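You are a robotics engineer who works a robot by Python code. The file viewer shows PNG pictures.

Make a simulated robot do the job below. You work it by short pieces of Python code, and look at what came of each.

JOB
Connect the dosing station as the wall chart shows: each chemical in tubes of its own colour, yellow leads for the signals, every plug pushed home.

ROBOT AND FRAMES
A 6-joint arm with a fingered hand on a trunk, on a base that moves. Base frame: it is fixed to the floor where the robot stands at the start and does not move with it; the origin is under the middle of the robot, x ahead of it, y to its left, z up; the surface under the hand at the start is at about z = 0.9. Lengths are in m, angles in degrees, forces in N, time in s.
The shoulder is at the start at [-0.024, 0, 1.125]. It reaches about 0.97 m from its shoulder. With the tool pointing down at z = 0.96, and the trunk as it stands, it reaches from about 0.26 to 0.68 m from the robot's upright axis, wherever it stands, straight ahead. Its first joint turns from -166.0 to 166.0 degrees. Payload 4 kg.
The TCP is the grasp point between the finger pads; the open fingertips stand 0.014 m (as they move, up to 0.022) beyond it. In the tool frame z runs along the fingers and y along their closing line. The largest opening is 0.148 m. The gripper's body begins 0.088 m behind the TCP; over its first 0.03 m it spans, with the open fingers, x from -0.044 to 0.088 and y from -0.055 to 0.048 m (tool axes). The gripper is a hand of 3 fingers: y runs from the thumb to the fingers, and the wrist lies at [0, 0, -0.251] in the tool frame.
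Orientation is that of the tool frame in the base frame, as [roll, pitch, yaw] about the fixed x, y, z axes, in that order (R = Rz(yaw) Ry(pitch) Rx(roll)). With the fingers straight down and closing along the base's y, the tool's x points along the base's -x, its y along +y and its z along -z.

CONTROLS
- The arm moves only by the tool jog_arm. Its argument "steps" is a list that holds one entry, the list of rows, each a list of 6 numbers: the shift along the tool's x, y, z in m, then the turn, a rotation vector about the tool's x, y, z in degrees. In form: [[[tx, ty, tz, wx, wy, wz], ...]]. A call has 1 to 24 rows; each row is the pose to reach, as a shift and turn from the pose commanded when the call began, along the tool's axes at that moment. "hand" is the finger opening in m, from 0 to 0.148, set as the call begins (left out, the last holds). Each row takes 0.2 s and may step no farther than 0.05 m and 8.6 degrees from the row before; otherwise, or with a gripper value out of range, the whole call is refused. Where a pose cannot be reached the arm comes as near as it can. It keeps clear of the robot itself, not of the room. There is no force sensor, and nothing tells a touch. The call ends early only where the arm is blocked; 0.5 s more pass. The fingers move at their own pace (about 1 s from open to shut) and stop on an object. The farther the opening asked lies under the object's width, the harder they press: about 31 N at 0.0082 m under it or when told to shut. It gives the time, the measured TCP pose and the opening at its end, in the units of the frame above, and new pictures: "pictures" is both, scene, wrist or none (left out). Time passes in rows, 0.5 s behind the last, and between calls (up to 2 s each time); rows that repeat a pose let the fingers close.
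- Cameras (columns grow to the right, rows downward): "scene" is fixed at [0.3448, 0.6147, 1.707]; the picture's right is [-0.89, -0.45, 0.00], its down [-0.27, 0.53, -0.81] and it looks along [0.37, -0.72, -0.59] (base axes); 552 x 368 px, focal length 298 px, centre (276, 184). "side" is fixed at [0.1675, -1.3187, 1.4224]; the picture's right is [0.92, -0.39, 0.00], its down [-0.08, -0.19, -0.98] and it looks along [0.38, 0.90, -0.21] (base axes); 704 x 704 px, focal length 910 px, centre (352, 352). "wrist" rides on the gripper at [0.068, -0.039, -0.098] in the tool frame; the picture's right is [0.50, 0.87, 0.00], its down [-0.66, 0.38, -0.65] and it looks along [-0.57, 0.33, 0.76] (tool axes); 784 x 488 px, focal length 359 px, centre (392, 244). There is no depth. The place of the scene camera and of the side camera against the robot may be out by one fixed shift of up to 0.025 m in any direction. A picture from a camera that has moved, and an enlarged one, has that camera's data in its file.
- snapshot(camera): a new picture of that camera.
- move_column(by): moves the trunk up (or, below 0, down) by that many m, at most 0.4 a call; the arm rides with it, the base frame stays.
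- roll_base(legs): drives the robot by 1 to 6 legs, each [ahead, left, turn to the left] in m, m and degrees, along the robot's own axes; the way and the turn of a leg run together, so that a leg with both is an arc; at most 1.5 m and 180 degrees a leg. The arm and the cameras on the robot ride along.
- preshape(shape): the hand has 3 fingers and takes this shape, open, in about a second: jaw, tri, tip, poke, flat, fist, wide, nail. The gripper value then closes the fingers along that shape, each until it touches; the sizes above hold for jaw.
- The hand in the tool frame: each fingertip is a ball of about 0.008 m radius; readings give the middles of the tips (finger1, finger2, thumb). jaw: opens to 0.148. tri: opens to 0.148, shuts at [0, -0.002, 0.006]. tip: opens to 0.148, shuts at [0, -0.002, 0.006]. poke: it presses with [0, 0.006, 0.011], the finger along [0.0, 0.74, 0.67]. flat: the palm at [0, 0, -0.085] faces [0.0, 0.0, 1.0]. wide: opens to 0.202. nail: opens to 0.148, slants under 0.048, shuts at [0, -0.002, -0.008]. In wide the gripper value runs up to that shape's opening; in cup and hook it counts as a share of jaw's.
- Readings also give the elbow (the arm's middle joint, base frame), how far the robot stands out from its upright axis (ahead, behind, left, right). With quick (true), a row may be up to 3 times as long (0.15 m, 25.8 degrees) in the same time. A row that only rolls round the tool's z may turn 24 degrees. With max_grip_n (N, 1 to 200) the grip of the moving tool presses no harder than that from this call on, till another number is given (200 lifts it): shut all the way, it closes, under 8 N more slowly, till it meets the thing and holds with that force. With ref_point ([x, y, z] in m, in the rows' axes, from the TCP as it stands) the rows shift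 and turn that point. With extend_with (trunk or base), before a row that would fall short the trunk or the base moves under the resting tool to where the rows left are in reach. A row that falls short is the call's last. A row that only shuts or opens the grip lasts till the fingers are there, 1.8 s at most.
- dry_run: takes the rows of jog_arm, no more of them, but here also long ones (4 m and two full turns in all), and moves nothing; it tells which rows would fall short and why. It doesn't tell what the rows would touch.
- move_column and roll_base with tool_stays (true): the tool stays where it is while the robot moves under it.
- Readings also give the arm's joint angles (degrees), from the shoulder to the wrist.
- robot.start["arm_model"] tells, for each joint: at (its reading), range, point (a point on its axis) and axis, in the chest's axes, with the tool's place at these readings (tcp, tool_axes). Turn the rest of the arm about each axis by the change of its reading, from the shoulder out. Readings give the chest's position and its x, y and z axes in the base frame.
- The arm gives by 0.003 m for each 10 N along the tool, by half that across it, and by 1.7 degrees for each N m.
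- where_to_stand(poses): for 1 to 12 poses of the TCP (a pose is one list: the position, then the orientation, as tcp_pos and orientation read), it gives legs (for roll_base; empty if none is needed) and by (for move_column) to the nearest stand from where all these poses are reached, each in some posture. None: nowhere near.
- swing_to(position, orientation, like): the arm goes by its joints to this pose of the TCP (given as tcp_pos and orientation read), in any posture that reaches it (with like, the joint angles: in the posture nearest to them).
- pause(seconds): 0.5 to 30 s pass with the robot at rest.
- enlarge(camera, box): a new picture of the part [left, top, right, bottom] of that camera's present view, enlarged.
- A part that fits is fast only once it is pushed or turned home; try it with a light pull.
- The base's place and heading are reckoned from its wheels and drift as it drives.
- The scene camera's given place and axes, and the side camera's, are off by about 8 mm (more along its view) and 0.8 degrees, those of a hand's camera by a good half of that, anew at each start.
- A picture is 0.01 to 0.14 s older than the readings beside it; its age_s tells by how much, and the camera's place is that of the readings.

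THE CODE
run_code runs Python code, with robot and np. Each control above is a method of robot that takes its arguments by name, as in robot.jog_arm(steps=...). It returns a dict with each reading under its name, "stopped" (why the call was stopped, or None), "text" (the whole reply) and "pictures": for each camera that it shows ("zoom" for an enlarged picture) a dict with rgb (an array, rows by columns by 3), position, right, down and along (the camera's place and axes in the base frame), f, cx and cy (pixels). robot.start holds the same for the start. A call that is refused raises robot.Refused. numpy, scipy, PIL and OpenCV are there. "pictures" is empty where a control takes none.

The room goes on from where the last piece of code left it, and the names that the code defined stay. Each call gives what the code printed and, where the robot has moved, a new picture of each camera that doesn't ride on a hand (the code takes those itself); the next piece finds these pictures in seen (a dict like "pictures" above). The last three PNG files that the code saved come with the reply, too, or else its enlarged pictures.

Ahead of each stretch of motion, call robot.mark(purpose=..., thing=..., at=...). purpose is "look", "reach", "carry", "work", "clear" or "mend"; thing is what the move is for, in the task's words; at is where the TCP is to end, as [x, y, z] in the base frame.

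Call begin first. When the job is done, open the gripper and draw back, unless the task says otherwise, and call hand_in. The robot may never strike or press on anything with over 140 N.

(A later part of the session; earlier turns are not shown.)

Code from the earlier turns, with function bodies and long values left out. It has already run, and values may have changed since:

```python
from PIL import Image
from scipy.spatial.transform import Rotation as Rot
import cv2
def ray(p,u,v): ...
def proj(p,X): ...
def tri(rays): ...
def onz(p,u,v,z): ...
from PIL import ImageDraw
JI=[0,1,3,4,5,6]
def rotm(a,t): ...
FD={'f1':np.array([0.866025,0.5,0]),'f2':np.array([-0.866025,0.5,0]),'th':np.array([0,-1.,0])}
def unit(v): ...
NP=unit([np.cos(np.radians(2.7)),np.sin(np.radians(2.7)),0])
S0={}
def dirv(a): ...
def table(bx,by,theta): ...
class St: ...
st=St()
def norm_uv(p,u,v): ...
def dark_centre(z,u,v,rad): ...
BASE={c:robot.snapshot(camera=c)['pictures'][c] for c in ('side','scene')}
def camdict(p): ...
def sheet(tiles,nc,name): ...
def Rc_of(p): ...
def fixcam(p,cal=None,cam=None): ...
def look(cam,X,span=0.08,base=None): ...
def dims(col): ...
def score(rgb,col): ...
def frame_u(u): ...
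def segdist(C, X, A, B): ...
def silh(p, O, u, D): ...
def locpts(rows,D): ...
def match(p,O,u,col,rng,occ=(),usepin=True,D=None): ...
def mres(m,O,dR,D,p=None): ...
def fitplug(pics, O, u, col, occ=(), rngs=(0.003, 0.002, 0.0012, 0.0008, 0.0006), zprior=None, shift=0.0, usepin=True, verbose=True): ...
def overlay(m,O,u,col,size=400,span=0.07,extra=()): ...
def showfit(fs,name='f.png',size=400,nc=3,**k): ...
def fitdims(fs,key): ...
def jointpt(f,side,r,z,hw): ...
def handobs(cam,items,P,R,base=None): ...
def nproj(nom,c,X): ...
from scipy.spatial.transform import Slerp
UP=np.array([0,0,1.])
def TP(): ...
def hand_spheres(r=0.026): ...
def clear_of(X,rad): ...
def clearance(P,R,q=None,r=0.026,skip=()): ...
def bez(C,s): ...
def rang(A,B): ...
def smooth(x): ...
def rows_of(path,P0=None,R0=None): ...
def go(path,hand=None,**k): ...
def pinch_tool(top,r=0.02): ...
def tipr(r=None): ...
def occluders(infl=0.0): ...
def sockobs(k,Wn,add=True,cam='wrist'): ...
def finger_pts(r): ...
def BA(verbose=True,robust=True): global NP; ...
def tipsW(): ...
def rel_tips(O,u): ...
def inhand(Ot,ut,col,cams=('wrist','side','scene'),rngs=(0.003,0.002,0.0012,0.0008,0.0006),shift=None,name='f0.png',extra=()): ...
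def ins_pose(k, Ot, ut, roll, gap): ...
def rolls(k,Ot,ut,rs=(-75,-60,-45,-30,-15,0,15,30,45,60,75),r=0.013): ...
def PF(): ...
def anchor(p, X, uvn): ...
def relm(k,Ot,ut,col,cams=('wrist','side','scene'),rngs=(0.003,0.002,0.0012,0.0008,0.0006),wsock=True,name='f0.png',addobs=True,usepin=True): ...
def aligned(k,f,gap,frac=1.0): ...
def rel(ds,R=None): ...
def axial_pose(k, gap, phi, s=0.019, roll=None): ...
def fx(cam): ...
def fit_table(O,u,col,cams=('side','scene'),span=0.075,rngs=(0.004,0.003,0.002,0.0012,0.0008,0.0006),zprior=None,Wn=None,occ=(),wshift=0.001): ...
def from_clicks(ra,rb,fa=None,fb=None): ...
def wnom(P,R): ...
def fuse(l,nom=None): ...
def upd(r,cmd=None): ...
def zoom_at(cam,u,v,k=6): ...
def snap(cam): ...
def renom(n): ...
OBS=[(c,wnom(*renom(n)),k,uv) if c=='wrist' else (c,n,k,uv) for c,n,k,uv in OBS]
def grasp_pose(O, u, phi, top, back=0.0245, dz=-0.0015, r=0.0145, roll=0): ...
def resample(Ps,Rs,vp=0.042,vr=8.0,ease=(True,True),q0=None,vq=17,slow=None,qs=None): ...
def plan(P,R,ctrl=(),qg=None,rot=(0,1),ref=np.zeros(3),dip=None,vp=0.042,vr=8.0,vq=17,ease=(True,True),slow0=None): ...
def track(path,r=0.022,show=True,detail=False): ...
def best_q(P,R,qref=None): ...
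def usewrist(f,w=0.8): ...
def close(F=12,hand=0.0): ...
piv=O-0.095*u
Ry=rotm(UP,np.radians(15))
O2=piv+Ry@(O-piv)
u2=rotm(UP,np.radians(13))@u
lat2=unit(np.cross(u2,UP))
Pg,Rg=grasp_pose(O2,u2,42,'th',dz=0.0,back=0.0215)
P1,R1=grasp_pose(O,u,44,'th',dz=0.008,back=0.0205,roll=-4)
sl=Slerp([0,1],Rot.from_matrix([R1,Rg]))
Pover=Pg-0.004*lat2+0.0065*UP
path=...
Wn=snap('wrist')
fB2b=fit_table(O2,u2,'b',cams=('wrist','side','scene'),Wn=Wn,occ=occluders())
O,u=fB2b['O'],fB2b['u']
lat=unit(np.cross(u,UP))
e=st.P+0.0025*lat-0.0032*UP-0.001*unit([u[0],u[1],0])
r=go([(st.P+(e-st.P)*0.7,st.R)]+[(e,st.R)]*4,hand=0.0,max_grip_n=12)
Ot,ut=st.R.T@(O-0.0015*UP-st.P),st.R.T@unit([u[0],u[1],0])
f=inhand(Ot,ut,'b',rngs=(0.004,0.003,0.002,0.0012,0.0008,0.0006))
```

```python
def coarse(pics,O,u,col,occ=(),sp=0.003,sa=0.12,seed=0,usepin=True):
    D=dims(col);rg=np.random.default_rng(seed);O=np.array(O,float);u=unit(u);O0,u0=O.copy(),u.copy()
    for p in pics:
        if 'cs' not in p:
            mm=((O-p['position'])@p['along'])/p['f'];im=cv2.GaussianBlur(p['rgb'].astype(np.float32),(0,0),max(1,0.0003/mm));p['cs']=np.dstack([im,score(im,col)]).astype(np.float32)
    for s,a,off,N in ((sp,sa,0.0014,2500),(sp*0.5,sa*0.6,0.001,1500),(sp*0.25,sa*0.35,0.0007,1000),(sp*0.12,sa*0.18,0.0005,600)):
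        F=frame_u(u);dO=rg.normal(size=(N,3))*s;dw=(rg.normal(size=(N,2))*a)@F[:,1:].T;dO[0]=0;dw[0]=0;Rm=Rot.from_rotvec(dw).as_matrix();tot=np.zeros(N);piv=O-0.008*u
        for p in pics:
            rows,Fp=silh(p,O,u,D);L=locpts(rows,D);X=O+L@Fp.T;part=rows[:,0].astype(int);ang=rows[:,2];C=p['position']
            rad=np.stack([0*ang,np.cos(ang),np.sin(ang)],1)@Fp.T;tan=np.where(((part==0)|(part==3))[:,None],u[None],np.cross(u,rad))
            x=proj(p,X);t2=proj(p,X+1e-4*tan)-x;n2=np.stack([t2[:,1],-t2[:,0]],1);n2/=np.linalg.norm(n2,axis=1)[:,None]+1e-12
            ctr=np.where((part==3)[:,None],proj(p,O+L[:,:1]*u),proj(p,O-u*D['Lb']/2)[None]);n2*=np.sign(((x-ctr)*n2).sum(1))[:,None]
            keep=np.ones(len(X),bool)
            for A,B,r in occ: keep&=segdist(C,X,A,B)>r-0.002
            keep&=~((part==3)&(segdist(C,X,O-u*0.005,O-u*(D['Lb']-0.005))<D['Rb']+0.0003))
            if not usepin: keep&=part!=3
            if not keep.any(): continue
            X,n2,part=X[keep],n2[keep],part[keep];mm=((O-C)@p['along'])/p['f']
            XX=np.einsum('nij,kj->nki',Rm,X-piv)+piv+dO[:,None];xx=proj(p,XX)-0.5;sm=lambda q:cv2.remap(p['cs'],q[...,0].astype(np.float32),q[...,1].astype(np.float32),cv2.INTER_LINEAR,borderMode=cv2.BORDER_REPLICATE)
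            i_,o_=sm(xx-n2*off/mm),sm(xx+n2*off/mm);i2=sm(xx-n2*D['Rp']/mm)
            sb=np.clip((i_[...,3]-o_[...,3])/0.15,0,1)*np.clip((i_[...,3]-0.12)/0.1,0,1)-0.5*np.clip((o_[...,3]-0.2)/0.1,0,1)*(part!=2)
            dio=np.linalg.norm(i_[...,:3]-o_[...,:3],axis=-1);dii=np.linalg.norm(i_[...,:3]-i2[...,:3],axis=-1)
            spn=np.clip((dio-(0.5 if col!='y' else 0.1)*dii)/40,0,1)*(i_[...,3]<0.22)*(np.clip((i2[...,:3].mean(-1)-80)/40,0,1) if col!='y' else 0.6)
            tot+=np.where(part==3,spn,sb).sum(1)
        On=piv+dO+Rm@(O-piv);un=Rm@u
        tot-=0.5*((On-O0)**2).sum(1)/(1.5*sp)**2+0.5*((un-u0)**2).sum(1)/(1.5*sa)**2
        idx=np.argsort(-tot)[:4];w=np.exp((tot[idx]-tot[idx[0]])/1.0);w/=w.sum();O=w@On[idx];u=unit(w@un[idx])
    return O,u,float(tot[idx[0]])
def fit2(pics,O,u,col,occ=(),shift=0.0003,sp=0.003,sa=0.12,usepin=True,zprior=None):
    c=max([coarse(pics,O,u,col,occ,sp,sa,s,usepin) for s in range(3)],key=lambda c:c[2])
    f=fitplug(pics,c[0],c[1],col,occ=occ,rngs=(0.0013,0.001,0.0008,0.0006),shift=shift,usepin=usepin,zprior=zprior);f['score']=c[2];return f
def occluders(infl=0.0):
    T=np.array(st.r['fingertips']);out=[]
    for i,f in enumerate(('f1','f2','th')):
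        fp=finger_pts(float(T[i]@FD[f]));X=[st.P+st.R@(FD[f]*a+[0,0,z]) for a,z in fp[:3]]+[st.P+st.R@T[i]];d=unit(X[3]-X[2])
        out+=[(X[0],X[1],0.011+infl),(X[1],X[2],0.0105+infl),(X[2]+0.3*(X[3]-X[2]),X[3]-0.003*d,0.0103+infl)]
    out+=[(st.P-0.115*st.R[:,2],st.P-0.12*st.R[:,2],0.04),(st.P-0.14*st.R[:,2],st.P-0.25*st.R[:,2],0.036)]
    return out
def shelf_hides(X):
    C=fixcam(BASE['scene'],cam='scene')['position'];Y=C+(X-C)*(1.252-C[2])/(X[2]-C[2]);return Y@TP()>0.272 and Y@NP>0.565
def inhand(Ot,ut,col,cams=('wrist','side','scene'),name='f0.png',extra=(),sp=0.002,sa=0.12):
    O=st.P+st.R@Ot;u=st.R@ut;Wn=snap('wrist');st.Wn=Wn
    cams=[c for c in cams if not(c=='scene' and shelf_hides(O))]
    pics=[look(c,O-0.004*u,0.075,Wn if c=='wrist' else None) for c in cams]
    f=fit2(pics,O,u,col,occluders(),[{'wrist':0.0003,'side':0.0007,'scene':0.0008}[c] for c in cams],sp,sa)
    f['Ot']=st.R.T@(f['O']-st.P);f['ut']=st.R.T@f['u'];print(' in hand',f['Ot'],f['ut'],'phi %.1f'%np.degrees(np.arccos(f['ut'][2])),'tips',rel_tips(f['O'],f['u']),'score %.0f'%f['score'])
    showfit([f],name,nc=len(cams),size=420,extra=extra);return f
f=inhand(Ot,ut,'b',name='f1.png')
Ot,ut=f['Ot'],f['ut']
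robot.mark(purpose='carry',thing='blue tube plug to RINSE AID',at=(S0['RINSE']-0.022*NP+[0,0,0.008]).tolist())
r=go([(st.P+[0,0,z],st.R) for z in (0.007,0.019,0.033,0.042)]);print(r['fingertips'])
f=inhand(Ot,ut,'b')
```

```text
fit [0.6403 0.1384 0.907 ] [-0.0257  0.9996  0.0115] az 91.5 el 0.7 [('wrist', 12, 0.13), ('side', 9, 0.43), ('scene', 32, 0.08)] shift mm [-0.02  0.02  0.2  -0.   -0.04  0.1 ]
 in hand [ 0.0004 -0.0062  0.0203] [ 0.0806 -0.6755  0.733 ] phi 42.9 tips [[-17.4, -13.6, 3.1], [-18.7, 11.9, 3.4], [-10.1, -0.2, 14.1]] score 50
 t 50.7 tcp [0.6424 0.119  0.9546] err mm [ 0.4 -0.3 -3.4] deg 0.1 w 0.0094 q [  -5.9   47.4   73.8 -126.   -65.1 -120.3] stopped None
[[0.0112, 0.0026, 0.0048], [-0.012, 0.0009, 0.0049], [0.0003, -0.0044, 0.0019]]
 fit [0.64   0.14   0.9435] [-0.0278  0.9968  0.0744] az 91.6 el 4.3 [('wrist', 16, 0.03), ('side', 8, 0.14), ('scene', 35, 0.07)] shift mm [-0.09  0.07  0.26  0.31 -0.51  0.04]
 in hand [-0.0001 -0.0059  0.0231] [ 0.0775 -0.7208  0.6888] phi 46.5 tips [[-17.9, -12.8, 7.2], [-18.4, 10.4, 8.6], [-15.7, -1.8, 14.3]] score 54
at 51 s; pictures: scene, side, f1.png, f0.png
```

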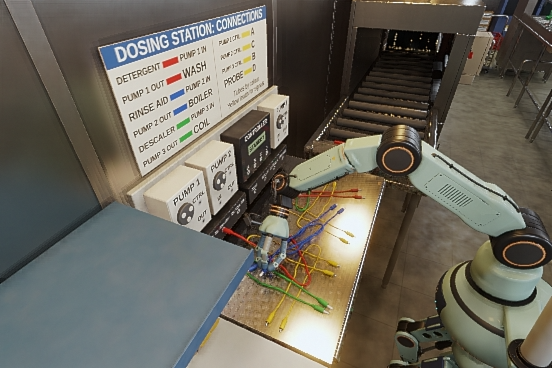

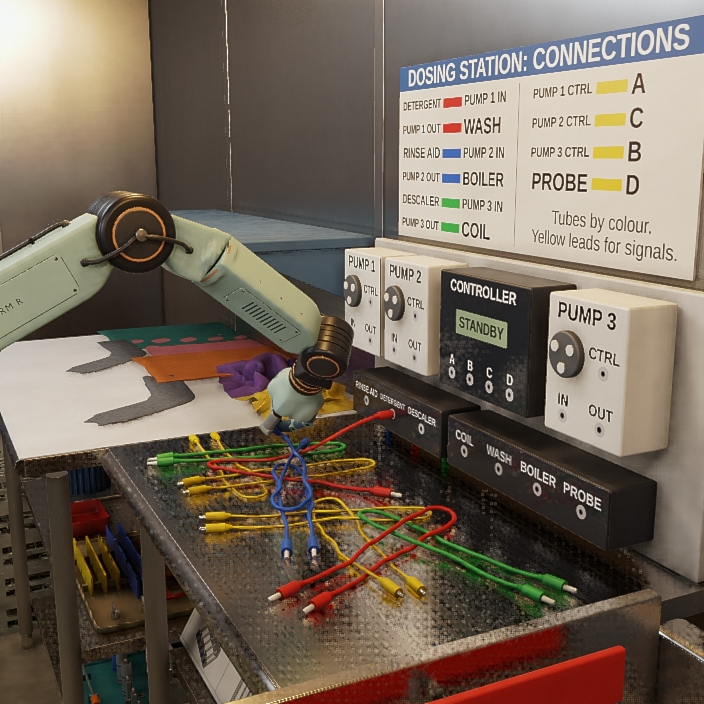

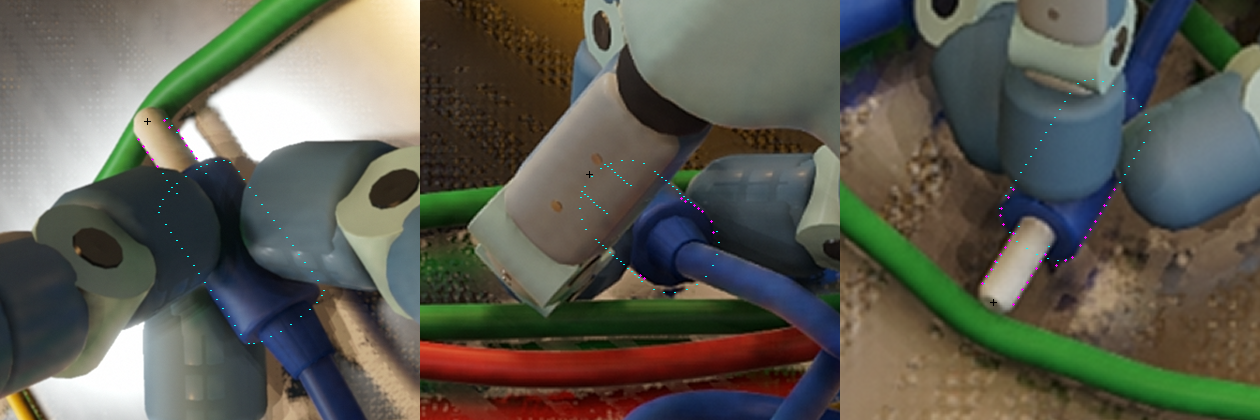

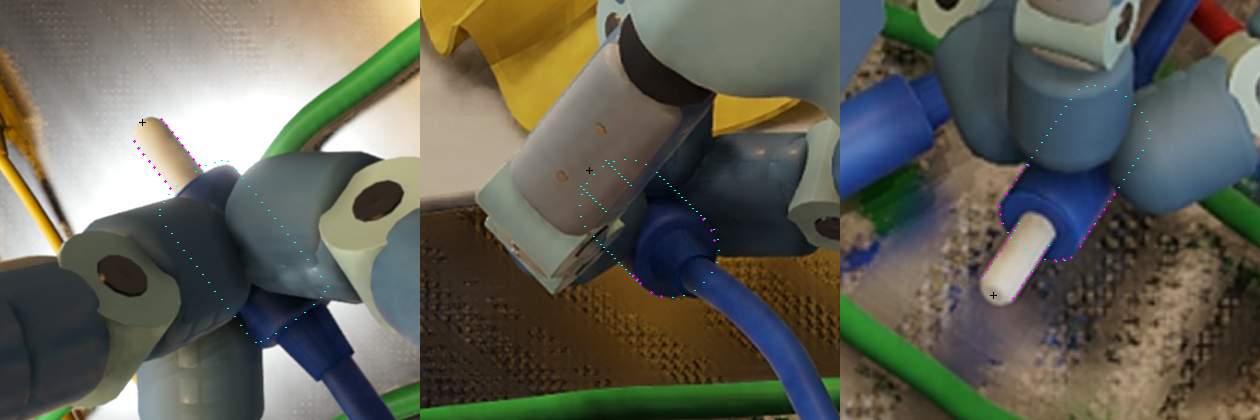

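```python
Ot,ut=f['Ot'],f['ut']
rolls('RINSE',Ot,ut,rs=(-45,-30,-15,0,15,30,45),r=0.008)
print(st.q[JI])
```

```text
-45 ['[-14  49  76 109  22 104]', '[-14  49  76 -71 -22 -76]'] {'panel': (0.0003, 'thtip')}
-30 ['[-18  47  73  74   9 130]', '[ -18   47   73 -106   -9  -50]'] {'panel': (0.0003, 'thtip')}
-15 ['[ -22   48   68  -22   12 -143]', '[-22  48  68 158 -12  37]'] {'panel': (0.0003, 'thtip')}
0 ['[ -26   50   62  -45   26 -129]', '[-26  50  62 135 -26  51]'] {'panel': (0.0003, 'thtip')}
15 ['[ -30   55   54  -55   40 -131]', '[-30  55  54 125 -40  49]'] {'panel': (0.0003, 'thtip')}
30 ['[ -33   63   42  -61   53 -137]', '[-33  63  42 119 -53  43]'] {'panel': (0.0003, 'thtip'), 'bracket': (0.0086, 'wrist')}
45 ['[ -36   74   24  -67   66 -149]', '[-36  74  24 113 -66  31]'] {'panel': (0.0003, 'thtip'), 'headP1I': (0.0243, 'cam'), 'bracket': (-0.0271, 'wrist')}
[  -5.9   47.4   73.8 -126.   -65.1 -120.3]
at 51 s; pictures: none, as the robot has not moved
```

```python
def relm(k,Ot,ut,col,cams=('wrist','side','scene'),wsock=True,name='f0.png',addobs=False,usepin=True,sp=0.002,sa=0.08):
    O=st.P+st.R@Ot;u=st.R@ut;Wn=snap('wrist');st.Wn=Wn;pics=[];sh=[];ims=[]
    cams=[c for c in cams if not(c=='scene' and shelf_hides(O))]
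    for c in cams:
        p=look(c,O-0.002*u,0.075,Wn if c=='wrist' else None);s=0.0003
        if c=='wrist':
            s=0.0009
            if wsock:
                kk=k if wsock is True else wsock
                im,z,uv=sockobs(kk,Wn,add=False);ims.append(im);n=norm_uv(z,*uv);q=anchor(p,S0[kk],n)
                if np.linalg.norm(q['position']-p['position'])<0.003:
                    p=q;s=0.0002 if kk==k else 0.0004
                    if addobs: OBS.append(('wrist',z['nom'],kk,n))
                else: print(' wrist socket rejected')
        else:
            o=[o for o in OBS if o[0]==c and o[2]==k]
            if o: p=anchor(p,S0[k],o[0][3]);s=0.0002 if c=='side' else 0.0004
            else: s=0.0006
        pics.append(p);sh.append(s)
    f=fit2(pics,O,u,col,occluders(),sh,sp,sa,usepin)
    f['Ot']=st.R.T@(f['O']-st.P);f['ut']=st.R.T@f['u'];up=PF().T@f['u'];f['rel']=PF().T@(f['O']-S0[k])*1e3;f['tip']=PF().T@(f['O']+dims(col)['Lp']*f['u']-S0[k])*1e3
    print(' front face rel mm',np.round(f['rel'],2),'pin tip',np.round(f['tip'],2),'yaw %.1f pitch %.1f'%tuple(np.degrees(np.arcsin(up[1:]))),'phi %.1f'%np.degrees(np.arccos(f['ut'][2])),'tips',rel_tips(f['O'],f['u']),'score %.0f'%f['score'])
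    tl=[overlay(m,f['O'],f['u'],col,420,extra=[S0[k]]) for m in f['ms']]
    for im in ims: tl[0].paste(im.resize((110,110)),(310,310))
    sheet(tl,len(tl),name);return f
P,R=ins_pose('RINSE',Ot,ut,8,0.028);qg=best_q(P,R);Oend=P+R@Ot
path=plan(P,R,ctrl=[f['O']+[0.02,0.005,0.03],Oend-0.04*NP+[0,0,0.005]],qg=qg,ref=Ot,rot=(0,0.92));track(path,r=0.010)
r=go(path);print(r['fingertips'])
f=relm('RINSE',Ot,ut,'b',addobs=True,sp=0.003,sa=0.12);Image.fromarray(st.Wn['rgb']).save('w0.png')
```

```text
rows 14 q end [ -29.   48.   67.  -58.   31. -121.] min|J6| 2 bad [] clear {'panel': (0.0268, 'thtip', 13)}
 t 54.0 tcp [0.7804 0.1637 0.9785] err mm [0.3 1.6 0.4] deg 0.24 w 0.0 q [ -29.2   48.3   67.1  -57.1   31.3 -121. ] stopped None
[[0.0087, 0.0045, 0.007], [-0.0092, 0.0046, 0.0069], [0.0005, -0.0052, 0.0062]]
 sock RINSE off mm [-0.12 -0.75]
 fit [0.7975 0.166  0.9696] [ 0.9742  0.0267 -0.2239] az 1.6 el -12.9 [('wrist', 0, None), ('side', 4, 0.14)] shift mm [ 0. -0. -0.  0.]
 front face rel mm [-30.56   4.09   4.25] pin tip [-14.97   3.74   0.66] yaw -1.3 pitch -12.9 phi 33.6 tips [[-14.9, -11.9, -0.7], [-16.0, 5.5, -4.8], [-10.7, -1.8, 5.7]] score 0
at 54 s; pictures: scene, side, f0.png, w0.png
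```

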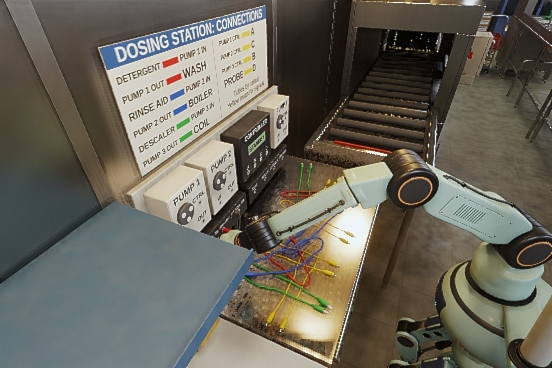

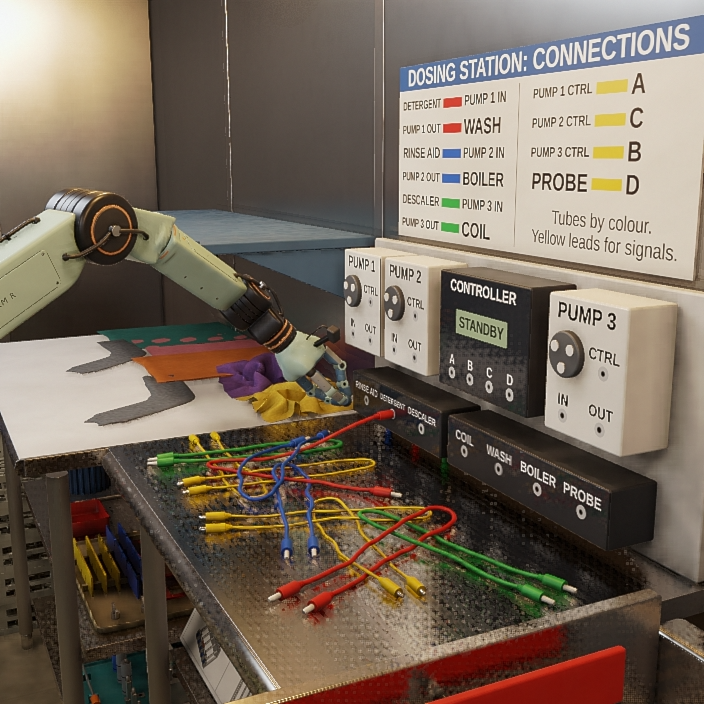

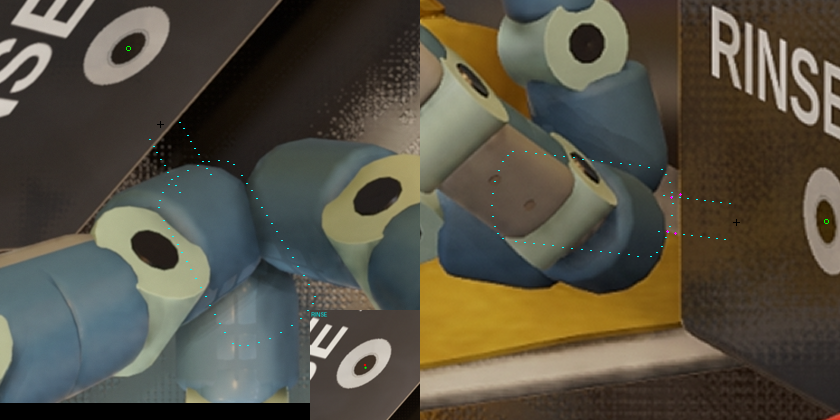

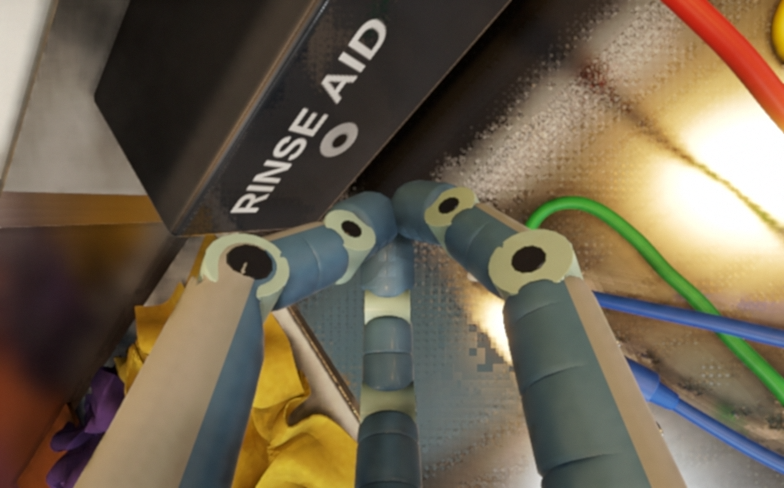

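```python
X=np.array([0.70,0.13,0.915])
a=look('side',X,0.16);b=look('scene',X+[-0.04,-0.04,0],0.22);Wn=snap('wrist');c=look('wrist',X,0.2,Wn)
Image.fromarray(a['rgb']).save('z0.png');Image.fromarray(b['rgb']).save('z1.png');Image.fromarray(c['rgb']).save('z2.png')
```

```text
at 54 s; pictures: z0.png, z1.png, z2.png
```

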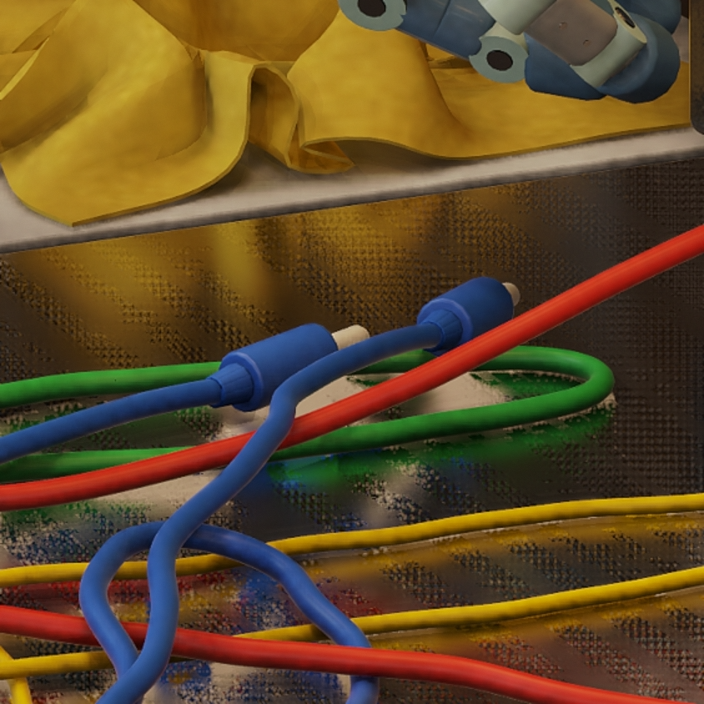

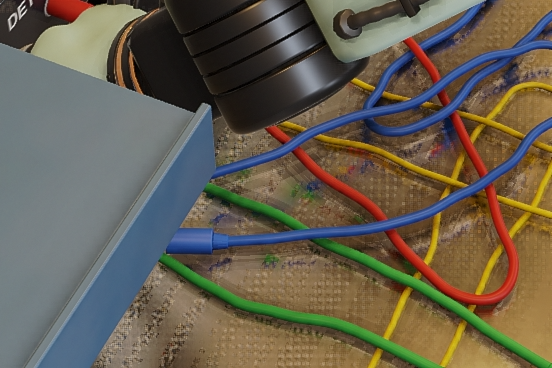

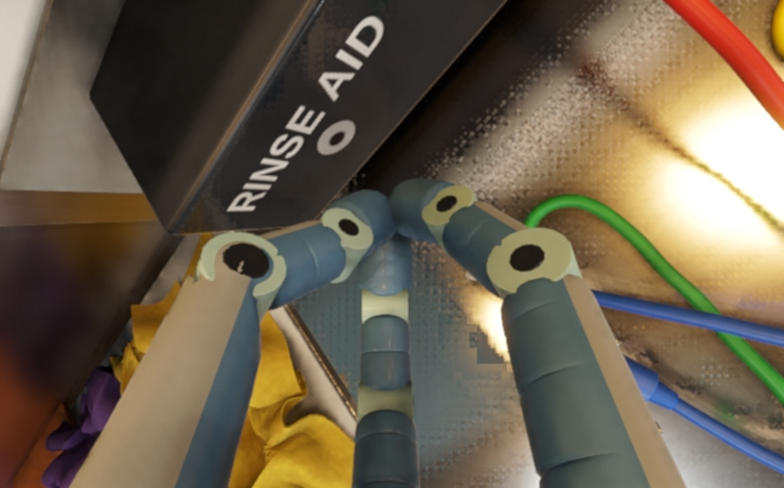

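```python
def fit_table(O,u,col,cams=('side','scene'),span=0.075,zprior=None,Wn=None,occ=None,wshift=0.001,sp=0.003,sa=0.15):
    cams=[c for c in cams if not(c=='scene' and shelf_hides(np.array(O)-0.02*np.array(u)))]
    if 'wrist' in cams and Wn is None: Wn=snap('wrist')
    pics=[look(c,np.array(O)-0.004*np.array(u),span,Wn if c=='wrist' else None) for c in cams]
    f=fit2(pics,O,u,col,occluders() if occ is None else occ,[{'wrist':wshift,'side':0.0003,'scene':0.0005}[c] for c in cams],sp,sa,zprior=zprior);print('  score %.0f'%f['score']);return f
Xr=onz(a,447,325,0.911);Xt=onz(a,513,292,0.908);print(Xr,Xt,np.linalg.norm(Xt-Xr),tri([ray(a,513,292),ray(c,468,279)]))
Xt2=tri([ray(a,513,292),ray(c,468,279)])[0];u_=unit(Xt2-Xr)
fa=fit_table(Xt2-0.016*u_,u_,'b',cams=('side',),zprior=(0.9085,0.001,0.1))
Xr=tri([ray(a,240,380),ray(b,212,241)])[0];print(Xr);Xt=onz(a,360,335,0.909);u_=unit(Xt-Xr)
fb=fit_table(Xr+0.026*u_,u_,'b',cams=('side','scene','wrist'),zprior=(0.9085,0.002,0.1))
showfit([fa,fb],'f0.png',nc=4,size=320)
```

```text
[0.7331 0.1523 0.911 ] [0.7612 0.1798 0.908 ] 0.03940531241140636 (array([0.756 , 0.1713, 0.9113]), [np.float64(0.0016983849980641153), np.float64(0.0016983849980640303)])
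 fit [0.7494 0.1688 0.9089] [ 0.6798  0.7283 -0.0864] az 47.0 el -5.0 [('side', 24, 0.03)] shift mm [-0.    0.01]
  score 26
[0.6752 0.1376 0.909 ]
 fit [0.6986 0.1492 0.9092] [0.8913 0.4525 0.0275] az 26.9 el 1.6 [('side', 38, 0.03), ('scene', 36, 0.13), ('wrist', 0, None)] shift mm [-0.05  0.04 -0.12 -0.11  0.    0.  ]
  score 58
at 54 s; pictures: f0.png
```

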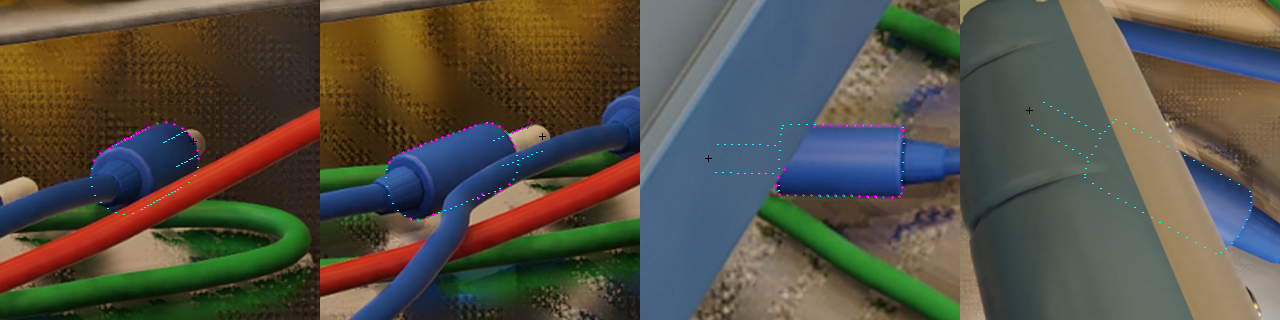

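```python
def rect(p,z,x0,x1,y0,y1,res=0.0004):
    xs=np.arange(x1,x0,-res);ys=np.arange(y1,y0,-res)
    G=np.stack(list(np.meshgrid(xs,ys,indexing='ij'))+[np.full((len(xs),len(ys)),z)],-1);q=(proj(p,G)-0.5).astype(np.float32)
    q[((G-p['position'])@p['along'])<0.005]=-10
    im=Image.fromarray(cv2.remap(p['rgb'],q[...,0],q[...,1],cv2.INTER_LINEAR));d=ImageDraw.Draw(im)
    for x in np.arange(np.ceil(x0*50)/50,x1,0.02):
        d.text((2,(x1-x)/res-5),'%.2f'%x,fill='white')
        for y in np.arange(np.ceil(y0*50)/50,y1,0.02): d.ellipse([(y1-y)/res-1,(x1-x)/res-1,(y1-y)/res+1,(x1-x)/res+1],fill='cyan')
    for y in np.arange(np.ceil(y0*50)/50,y1,0.02): d.text(((y1-y)/res-10,2),'%.2f'%y,fill='white')
    im.T=lambda X:((y1-X[1])/res,(x1-X[0])/res);return im
def drawhand(im,P,R,r=0.022,col='white'):
    d=ImageDraw.Draw(im);sc=abs(im.T([0,0])[0]-im.T([0,1])[0])
    for f in FD:
        pts=[P+R@(FD[f]*a+[0,0,z]) for a,z in finger_pts(r)]
        if pts[3][2]>P[2]: continue
        d.line([im.T(x) for x in pts[1:]],fill=col)
        for x in pts[1:]: u_,v_=im.T(x);s=0.009*sc;d.ellipse([u_-s,v_-s,u_+s,v_+s],outline=col);d.text((u_-8,v_-5),'%.0f'%((x[2]-0.9)*1e3),fill=col)
def flatgrasp(f,phi=38,top='th',back=0.021,dz=0.0,roll=0):
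    u=unit([f['u'][0],f['u'][1],0]);O=f['O'].copy();O[2]=0.9005+dims(f['col'])['Rb'];return grasp_pose(O,u,phi,top,back=back,dz=dz,roll=roll)
box=(0.60,0.80,0.04,0.24);ims=[rect(p,0.904,*box) for p in (a,b,c)]
for im in ims:
    drawhand(im,*flatgrasp(fa,dz=0.004));drawhand(im,*flatgrasp(fb,dz=0.004),col='orange')
sheet(ims,3,'s.png')
```

```text
at 54 s; pictures: s.png
```

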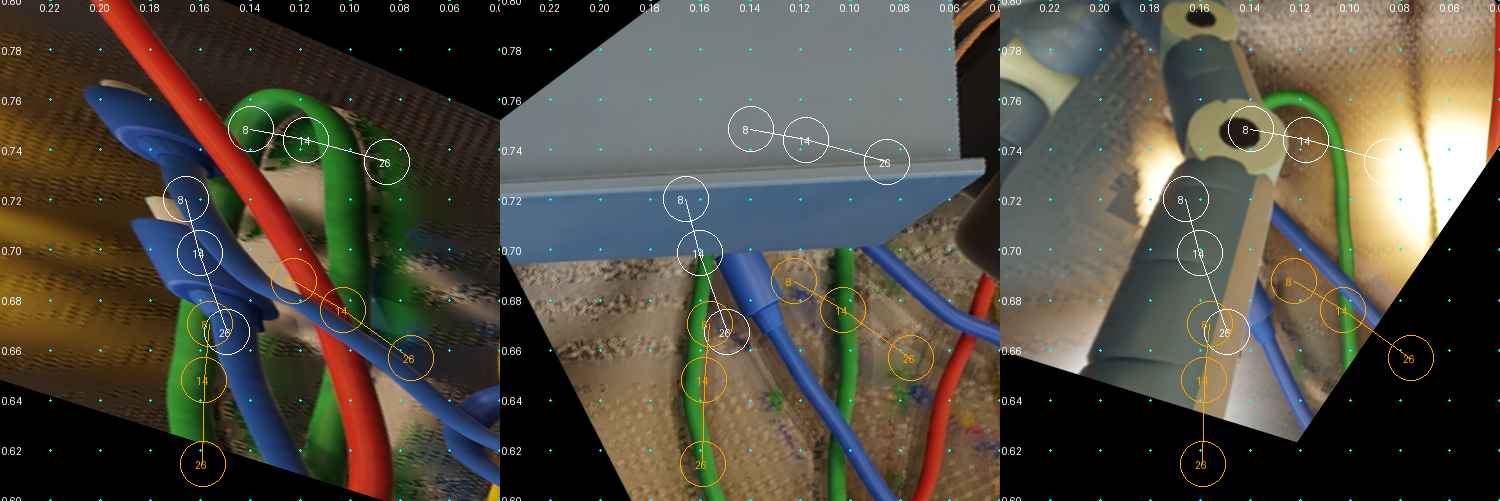

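```python
Pg,Rg=flatgrasp(fa,phi=43,back=0.019,dz=0.004,roll=-8);Pp=Pg+0.035*UP-0.012*unit([fa['u'][0],fa['u'][1],0]);qg=best_q(Pp,Rg)
robot.mark(purpose='mend',thing='blue tube plug for RINSE AID',at=Pg.tolist())
path=plan(Pp,Rg,ctrl=[st.P+[-0.03,0,0.005]],qg=qg);track(path)
r=go(path,hand=0.028)
Wn=snap('wrist');Image.fromarray(Wn['rgb']).save('w0.png')
fa=fit_table(fa['O'],fa['u'],'b',cams=('wrist','side'),Wn=Wn,sp=0.004);showfit([fa],'f0.png',nc=2)
im=rect(Wn,0.904,0.64,0.82,0.07,0.25,0.0003);drawhand(im,*flatgrasp(fa,phi=43,back=0.019,dz=0.004,roll=-8));im.save('s.png')
```

```text
rows 8 q end [ -17.   40.   90.  -84.  -15. -125.] min|J6| 1 bad [] clear {'panel': (0.0222, 'thtip', 0)}
 t 56.1 tcp [0.7289 0.1469 0.9549] err mm [ 0.4 -1.3 -0.3] deg 0.23 w 0.027 q [ -16.5   40.1   89.7  -83.5  -15.3 -125.5] stopped None
 fit [0.7459 0.1594 0.9119] [ 0.6738  0.7326 -0.0964] az 47.4 el -5.5 [('wrist', 39, 0.06), ('side', 24, 0.03)] shift mm [-0.3   0.92  0.09 -0.  ]
  score 50
at 56 s; pictures: scene, side, w0.png, f0.png, s.png
```

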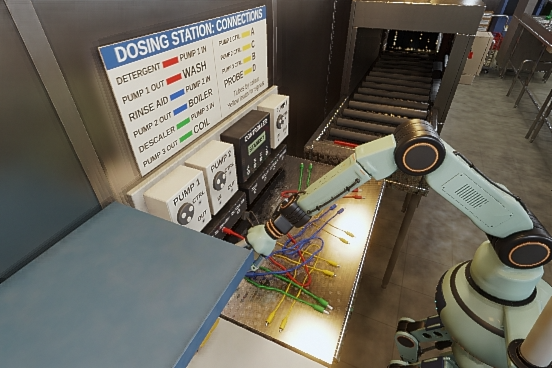

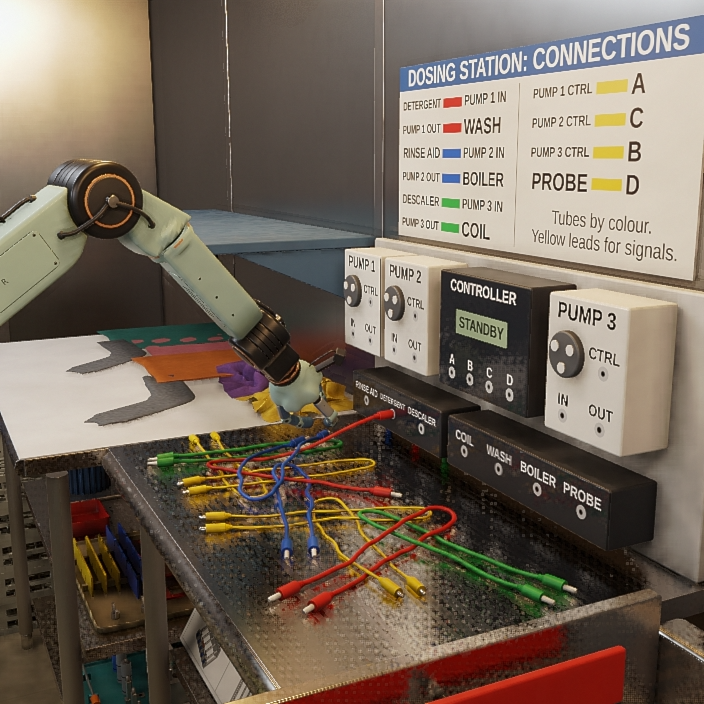

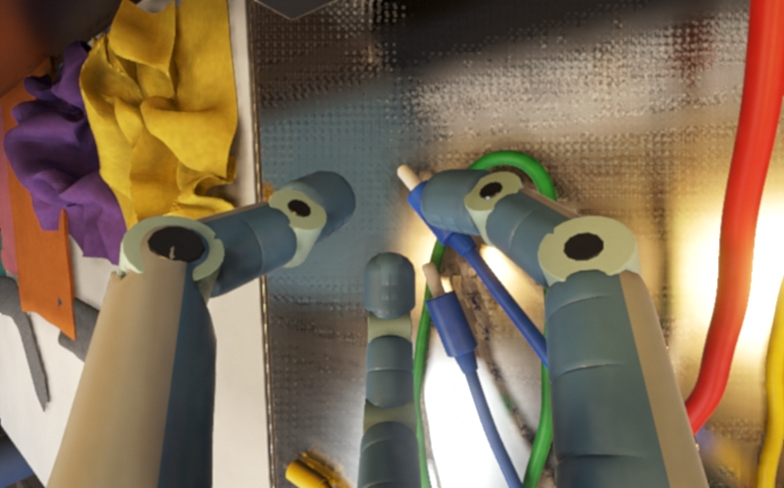

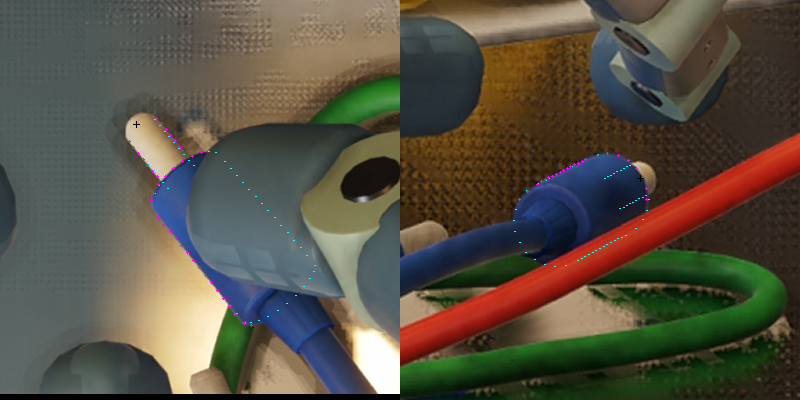

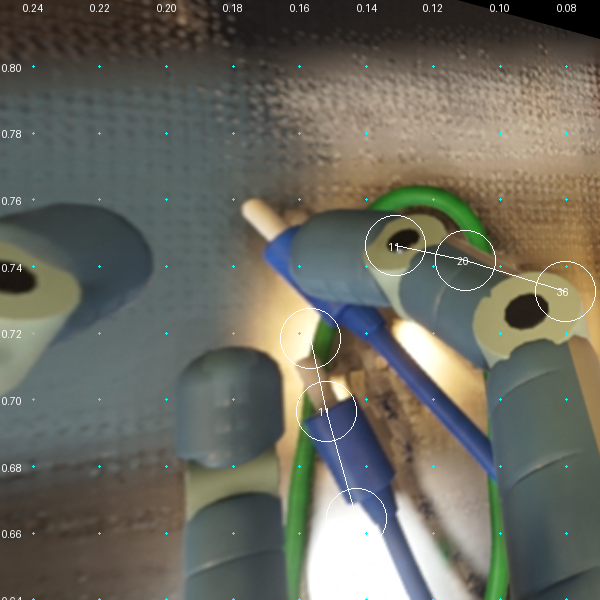

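```python
usewrist(fa,0.7)
O,u=fa['O'],fa['u']
Pg,Rg=grasp_pose(O,u,44,'th',dz=0.0005,back=0.0185,roll=12)
path=plan(Pg,Rg,ctrl=[Pg+0.025*UP+0.002*u],rot=(0,0.7),vp=0.02);track(path)
r=go(path);print(r['fingertips'],rel_tips(O,u))
fa=fit_table(O,u,'b',cams=('wrist','side'),sp=0.002,sa=0.1);showfit([fa],'f0.png',nc=2);print(rel_tips(fa['O'],fa['u']))
Image.fromarray(look('side',O-0.02*u,0.1)['rgb']).save('z1.png')
```

```text
rows 6 q end [ -12.   49.   74. -122.  -34.  -75.] min|J6| 17 bad [] clear {'table': (-0.0032, 'f1tip', 5)}
 t 57.8 tcp [0.7368 0.1457 0.9244] err mm [ 0.3 -1.   2.2] deg 0.29 w 0.027 q [ -12.1   48.8   73.7 -121.6  -33.8  -75.7] stopped None
[[0.0178, 0.0092, 0.0061], [-0.0191, 0.0103, 0.0062], [0.0001, -0.0223, 0.006]] [[-19.4, -17.8, -3.5], [-20.1, 18.5, 3.3], [2.3, -5.2, 22.5]]
 fit [0.7459 0.1602 0.9118] [ 0.6663  0.7394 -0.0964] az 48.0 el -5.5 [('wrist', 37, 0.03), ('side', 23, 0.03)] shift mm [-0.3   0.21  0.01  0.03]
  score 57
[[-20.2, -18.1, -3.4], [-20.5, 18.2, 3.4], [1.6, -5.8, 22.6]]
at 58 s; pictures: scene, side, f0.png, z1.png
```

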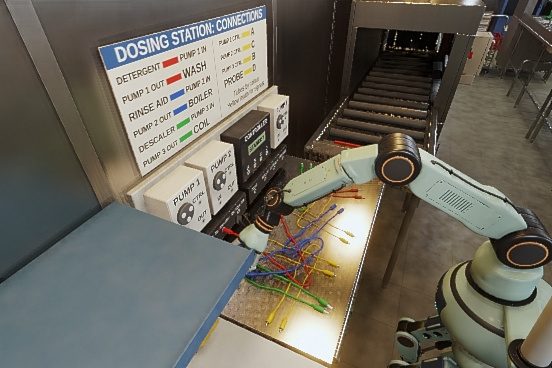

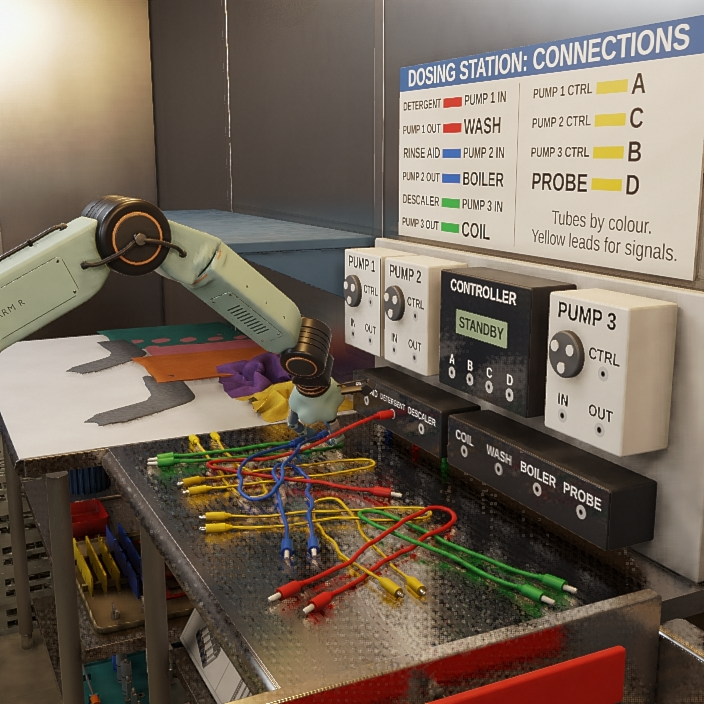

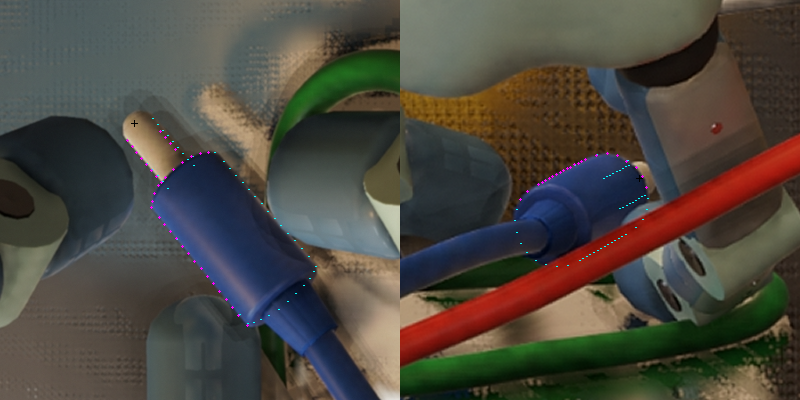

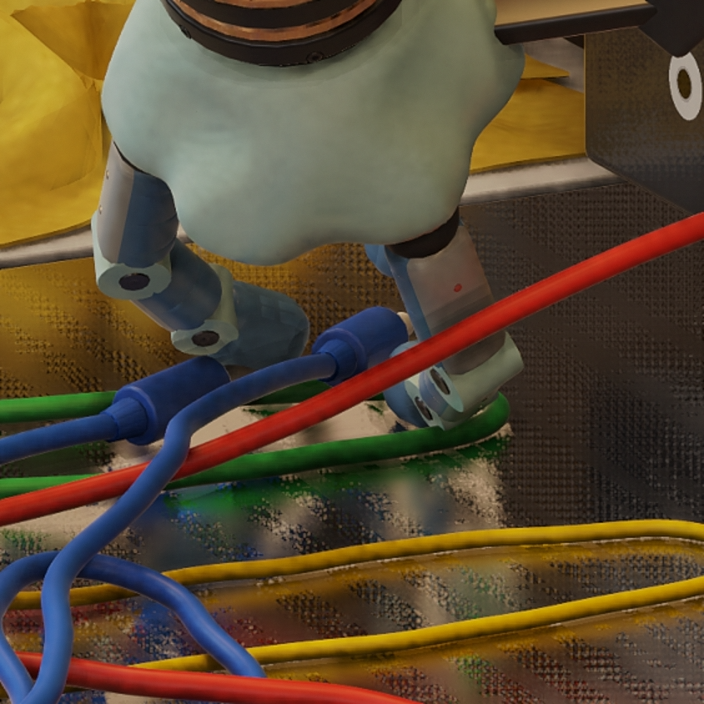

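```python
O,u=fa['O'],fa['u']
e=st.P-0.0015*UP-0.0018*unit([u[0],u[1],0])
r=go([(st.P+(e-st.P)*0.8,st.R)]+[(e,st.R)]*3,hand=0.0145,max_grip_n=14);print(r['fingertips'],rel_tips(O,u))
Ot,ut=st.R.T@(O-st.P),st.R.T@u
robot.mark(purpose='carry',thing='blue tube plug to RINSE AID',at=(S0['RINSE']-0.022*NP+[0,0,0.008]).tolist())
r=go([(st.P+[0,0,z],st.R) for z in (0.007,0.018,0.03,0.037)]);print(r['fingertips'])
f=inhand(Ot,ut,'b')
```

```text
t 59.1 tcp [0.7363 0.1448 0.9217] err mm [ 0.7  0.5 -1.2] deg 0.14 w 0.0158 q [ -12.    48.8   74.  -120.9  -33.7  -76.6] stopped None
[[0.0137, 0.0043, 0.0047], [-0.0122, 0.0049, 0.0048], [0.0002, -0.0097, 0.0021]] [[-18.4, -15.3, -0.9], [-18.6, 10.2, 4.0], [-10.6, -4.6, 13.6]]
 t 60.4 tcp [0.7364 0.1446 0.9582] err mm [ 0.1 -0.2 -0.5] deg 0.08 w 0.0152 q [ -12.1   45.4   74.1 -124.8  -35.5  -71.7] stopped None
[[0.0131, 0.0065, 0.0056], [-0.013, 0.0068, 0.0063], [0.0, -0.0147, 0.0049]]
 fit [0.747  0.1604 0.9475] [0.6964 0.7176 0.0067] az 45.9 el 0.4 [('wrist', 18, 0.03), ('side', 16, 0.13)] shift mm [-0.06  0.06  0.31  0.35]
 in hand [-0.001  -0.007   0.0207] [ 0.0067 -0.7625  0.6469] phi 49.7 tips [[-20.0, -14.4, -0.3], [-19.9, 11.2, 4.4], [-4.4, -4.5, 16.4]] score 40
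at 61 s; pictures: scene, side, f0.png
```

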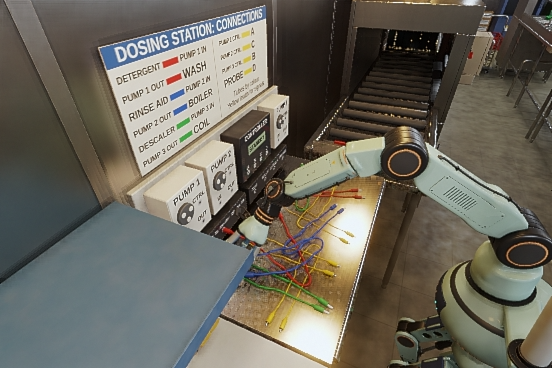

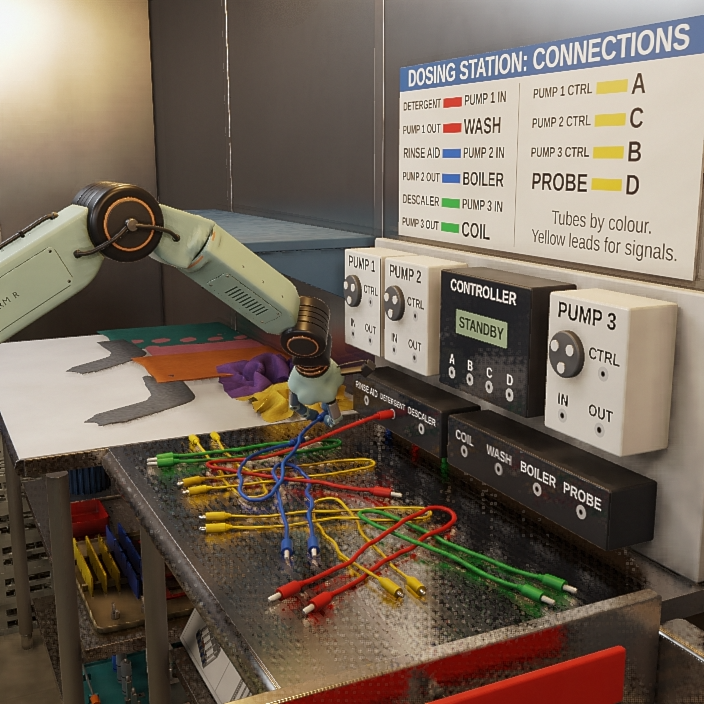

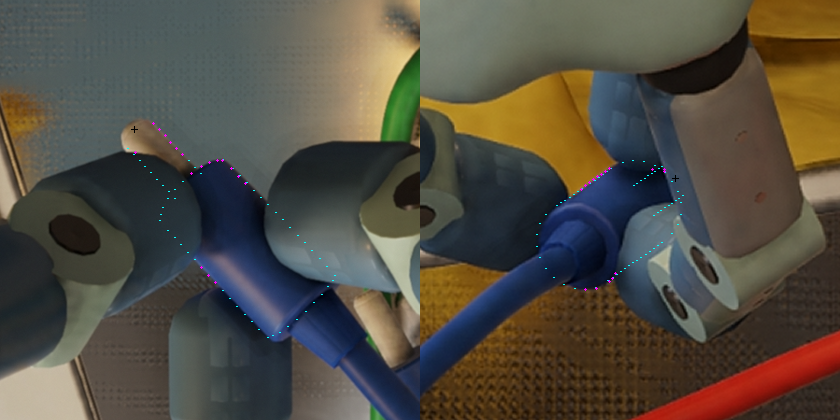

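```python
Ot,ut=f['Ot'],f['ut']
P,R=ins_pose('RINSE',Ot,ut,5,0.028);qg=best_q(P,R);Oend=P+R@Ot
path=plan(P,R,ctrl=[f['O']+[0.01,0.005,0.015],Oend-0.025*NP+[0,0,0.002]],qg=qg,ref=Ot,rot=(0,0.92));track(path,r=0.012)
r=go(path,hand=0.0114,max_grip_n=14);print(r['fingertips'])
f=relm('RINSE',Ot,ut,'b',addobs=True,sp=0.003,sa=0.12)
```

```text
rows 9 q end [ -28.   49.   65.  -47.   31. -124.] min|J6| 4 bad [] clear {'panel': (0.0234, 'thdip', 8)}
 t 64.2 tcp [0.7478 0.1538 0.9709] err mm [-33.8  -7.3  -5.7] deg 22.59 w 0.013 q [-21.3  40.   86.4 -95.8  -0.8 -87.2] stopped None
[[0.0109, 0.0047, 0.0048], [-0.011, 0.0059, 0.0045], [0.0005, -0.0127, 0.0045]]
 sock RINSE off mm [ 0.14 -1.23]
 fit [0.7611 0.1653 0.9642] [ 0.92    0.3878 -0.0565] az 22.9 el -3.2 [('wrist', 0, None), ('side', 6, 0.21)] shift mm [0. 0. 0. 0.]
 front face rel mm [-67.01   5.17  -1.11] pin tip [-51.99  10.63  -2.02] yaw 19.9 pitch -3.2 phi 40.2 tips [[-16.2, -16.1, -1.2], [-17.6, 5.8, -1.5], [-5.4, -5.8, 12.5]] score 2
at 64 s; pictures: scene, side, f0.png
```

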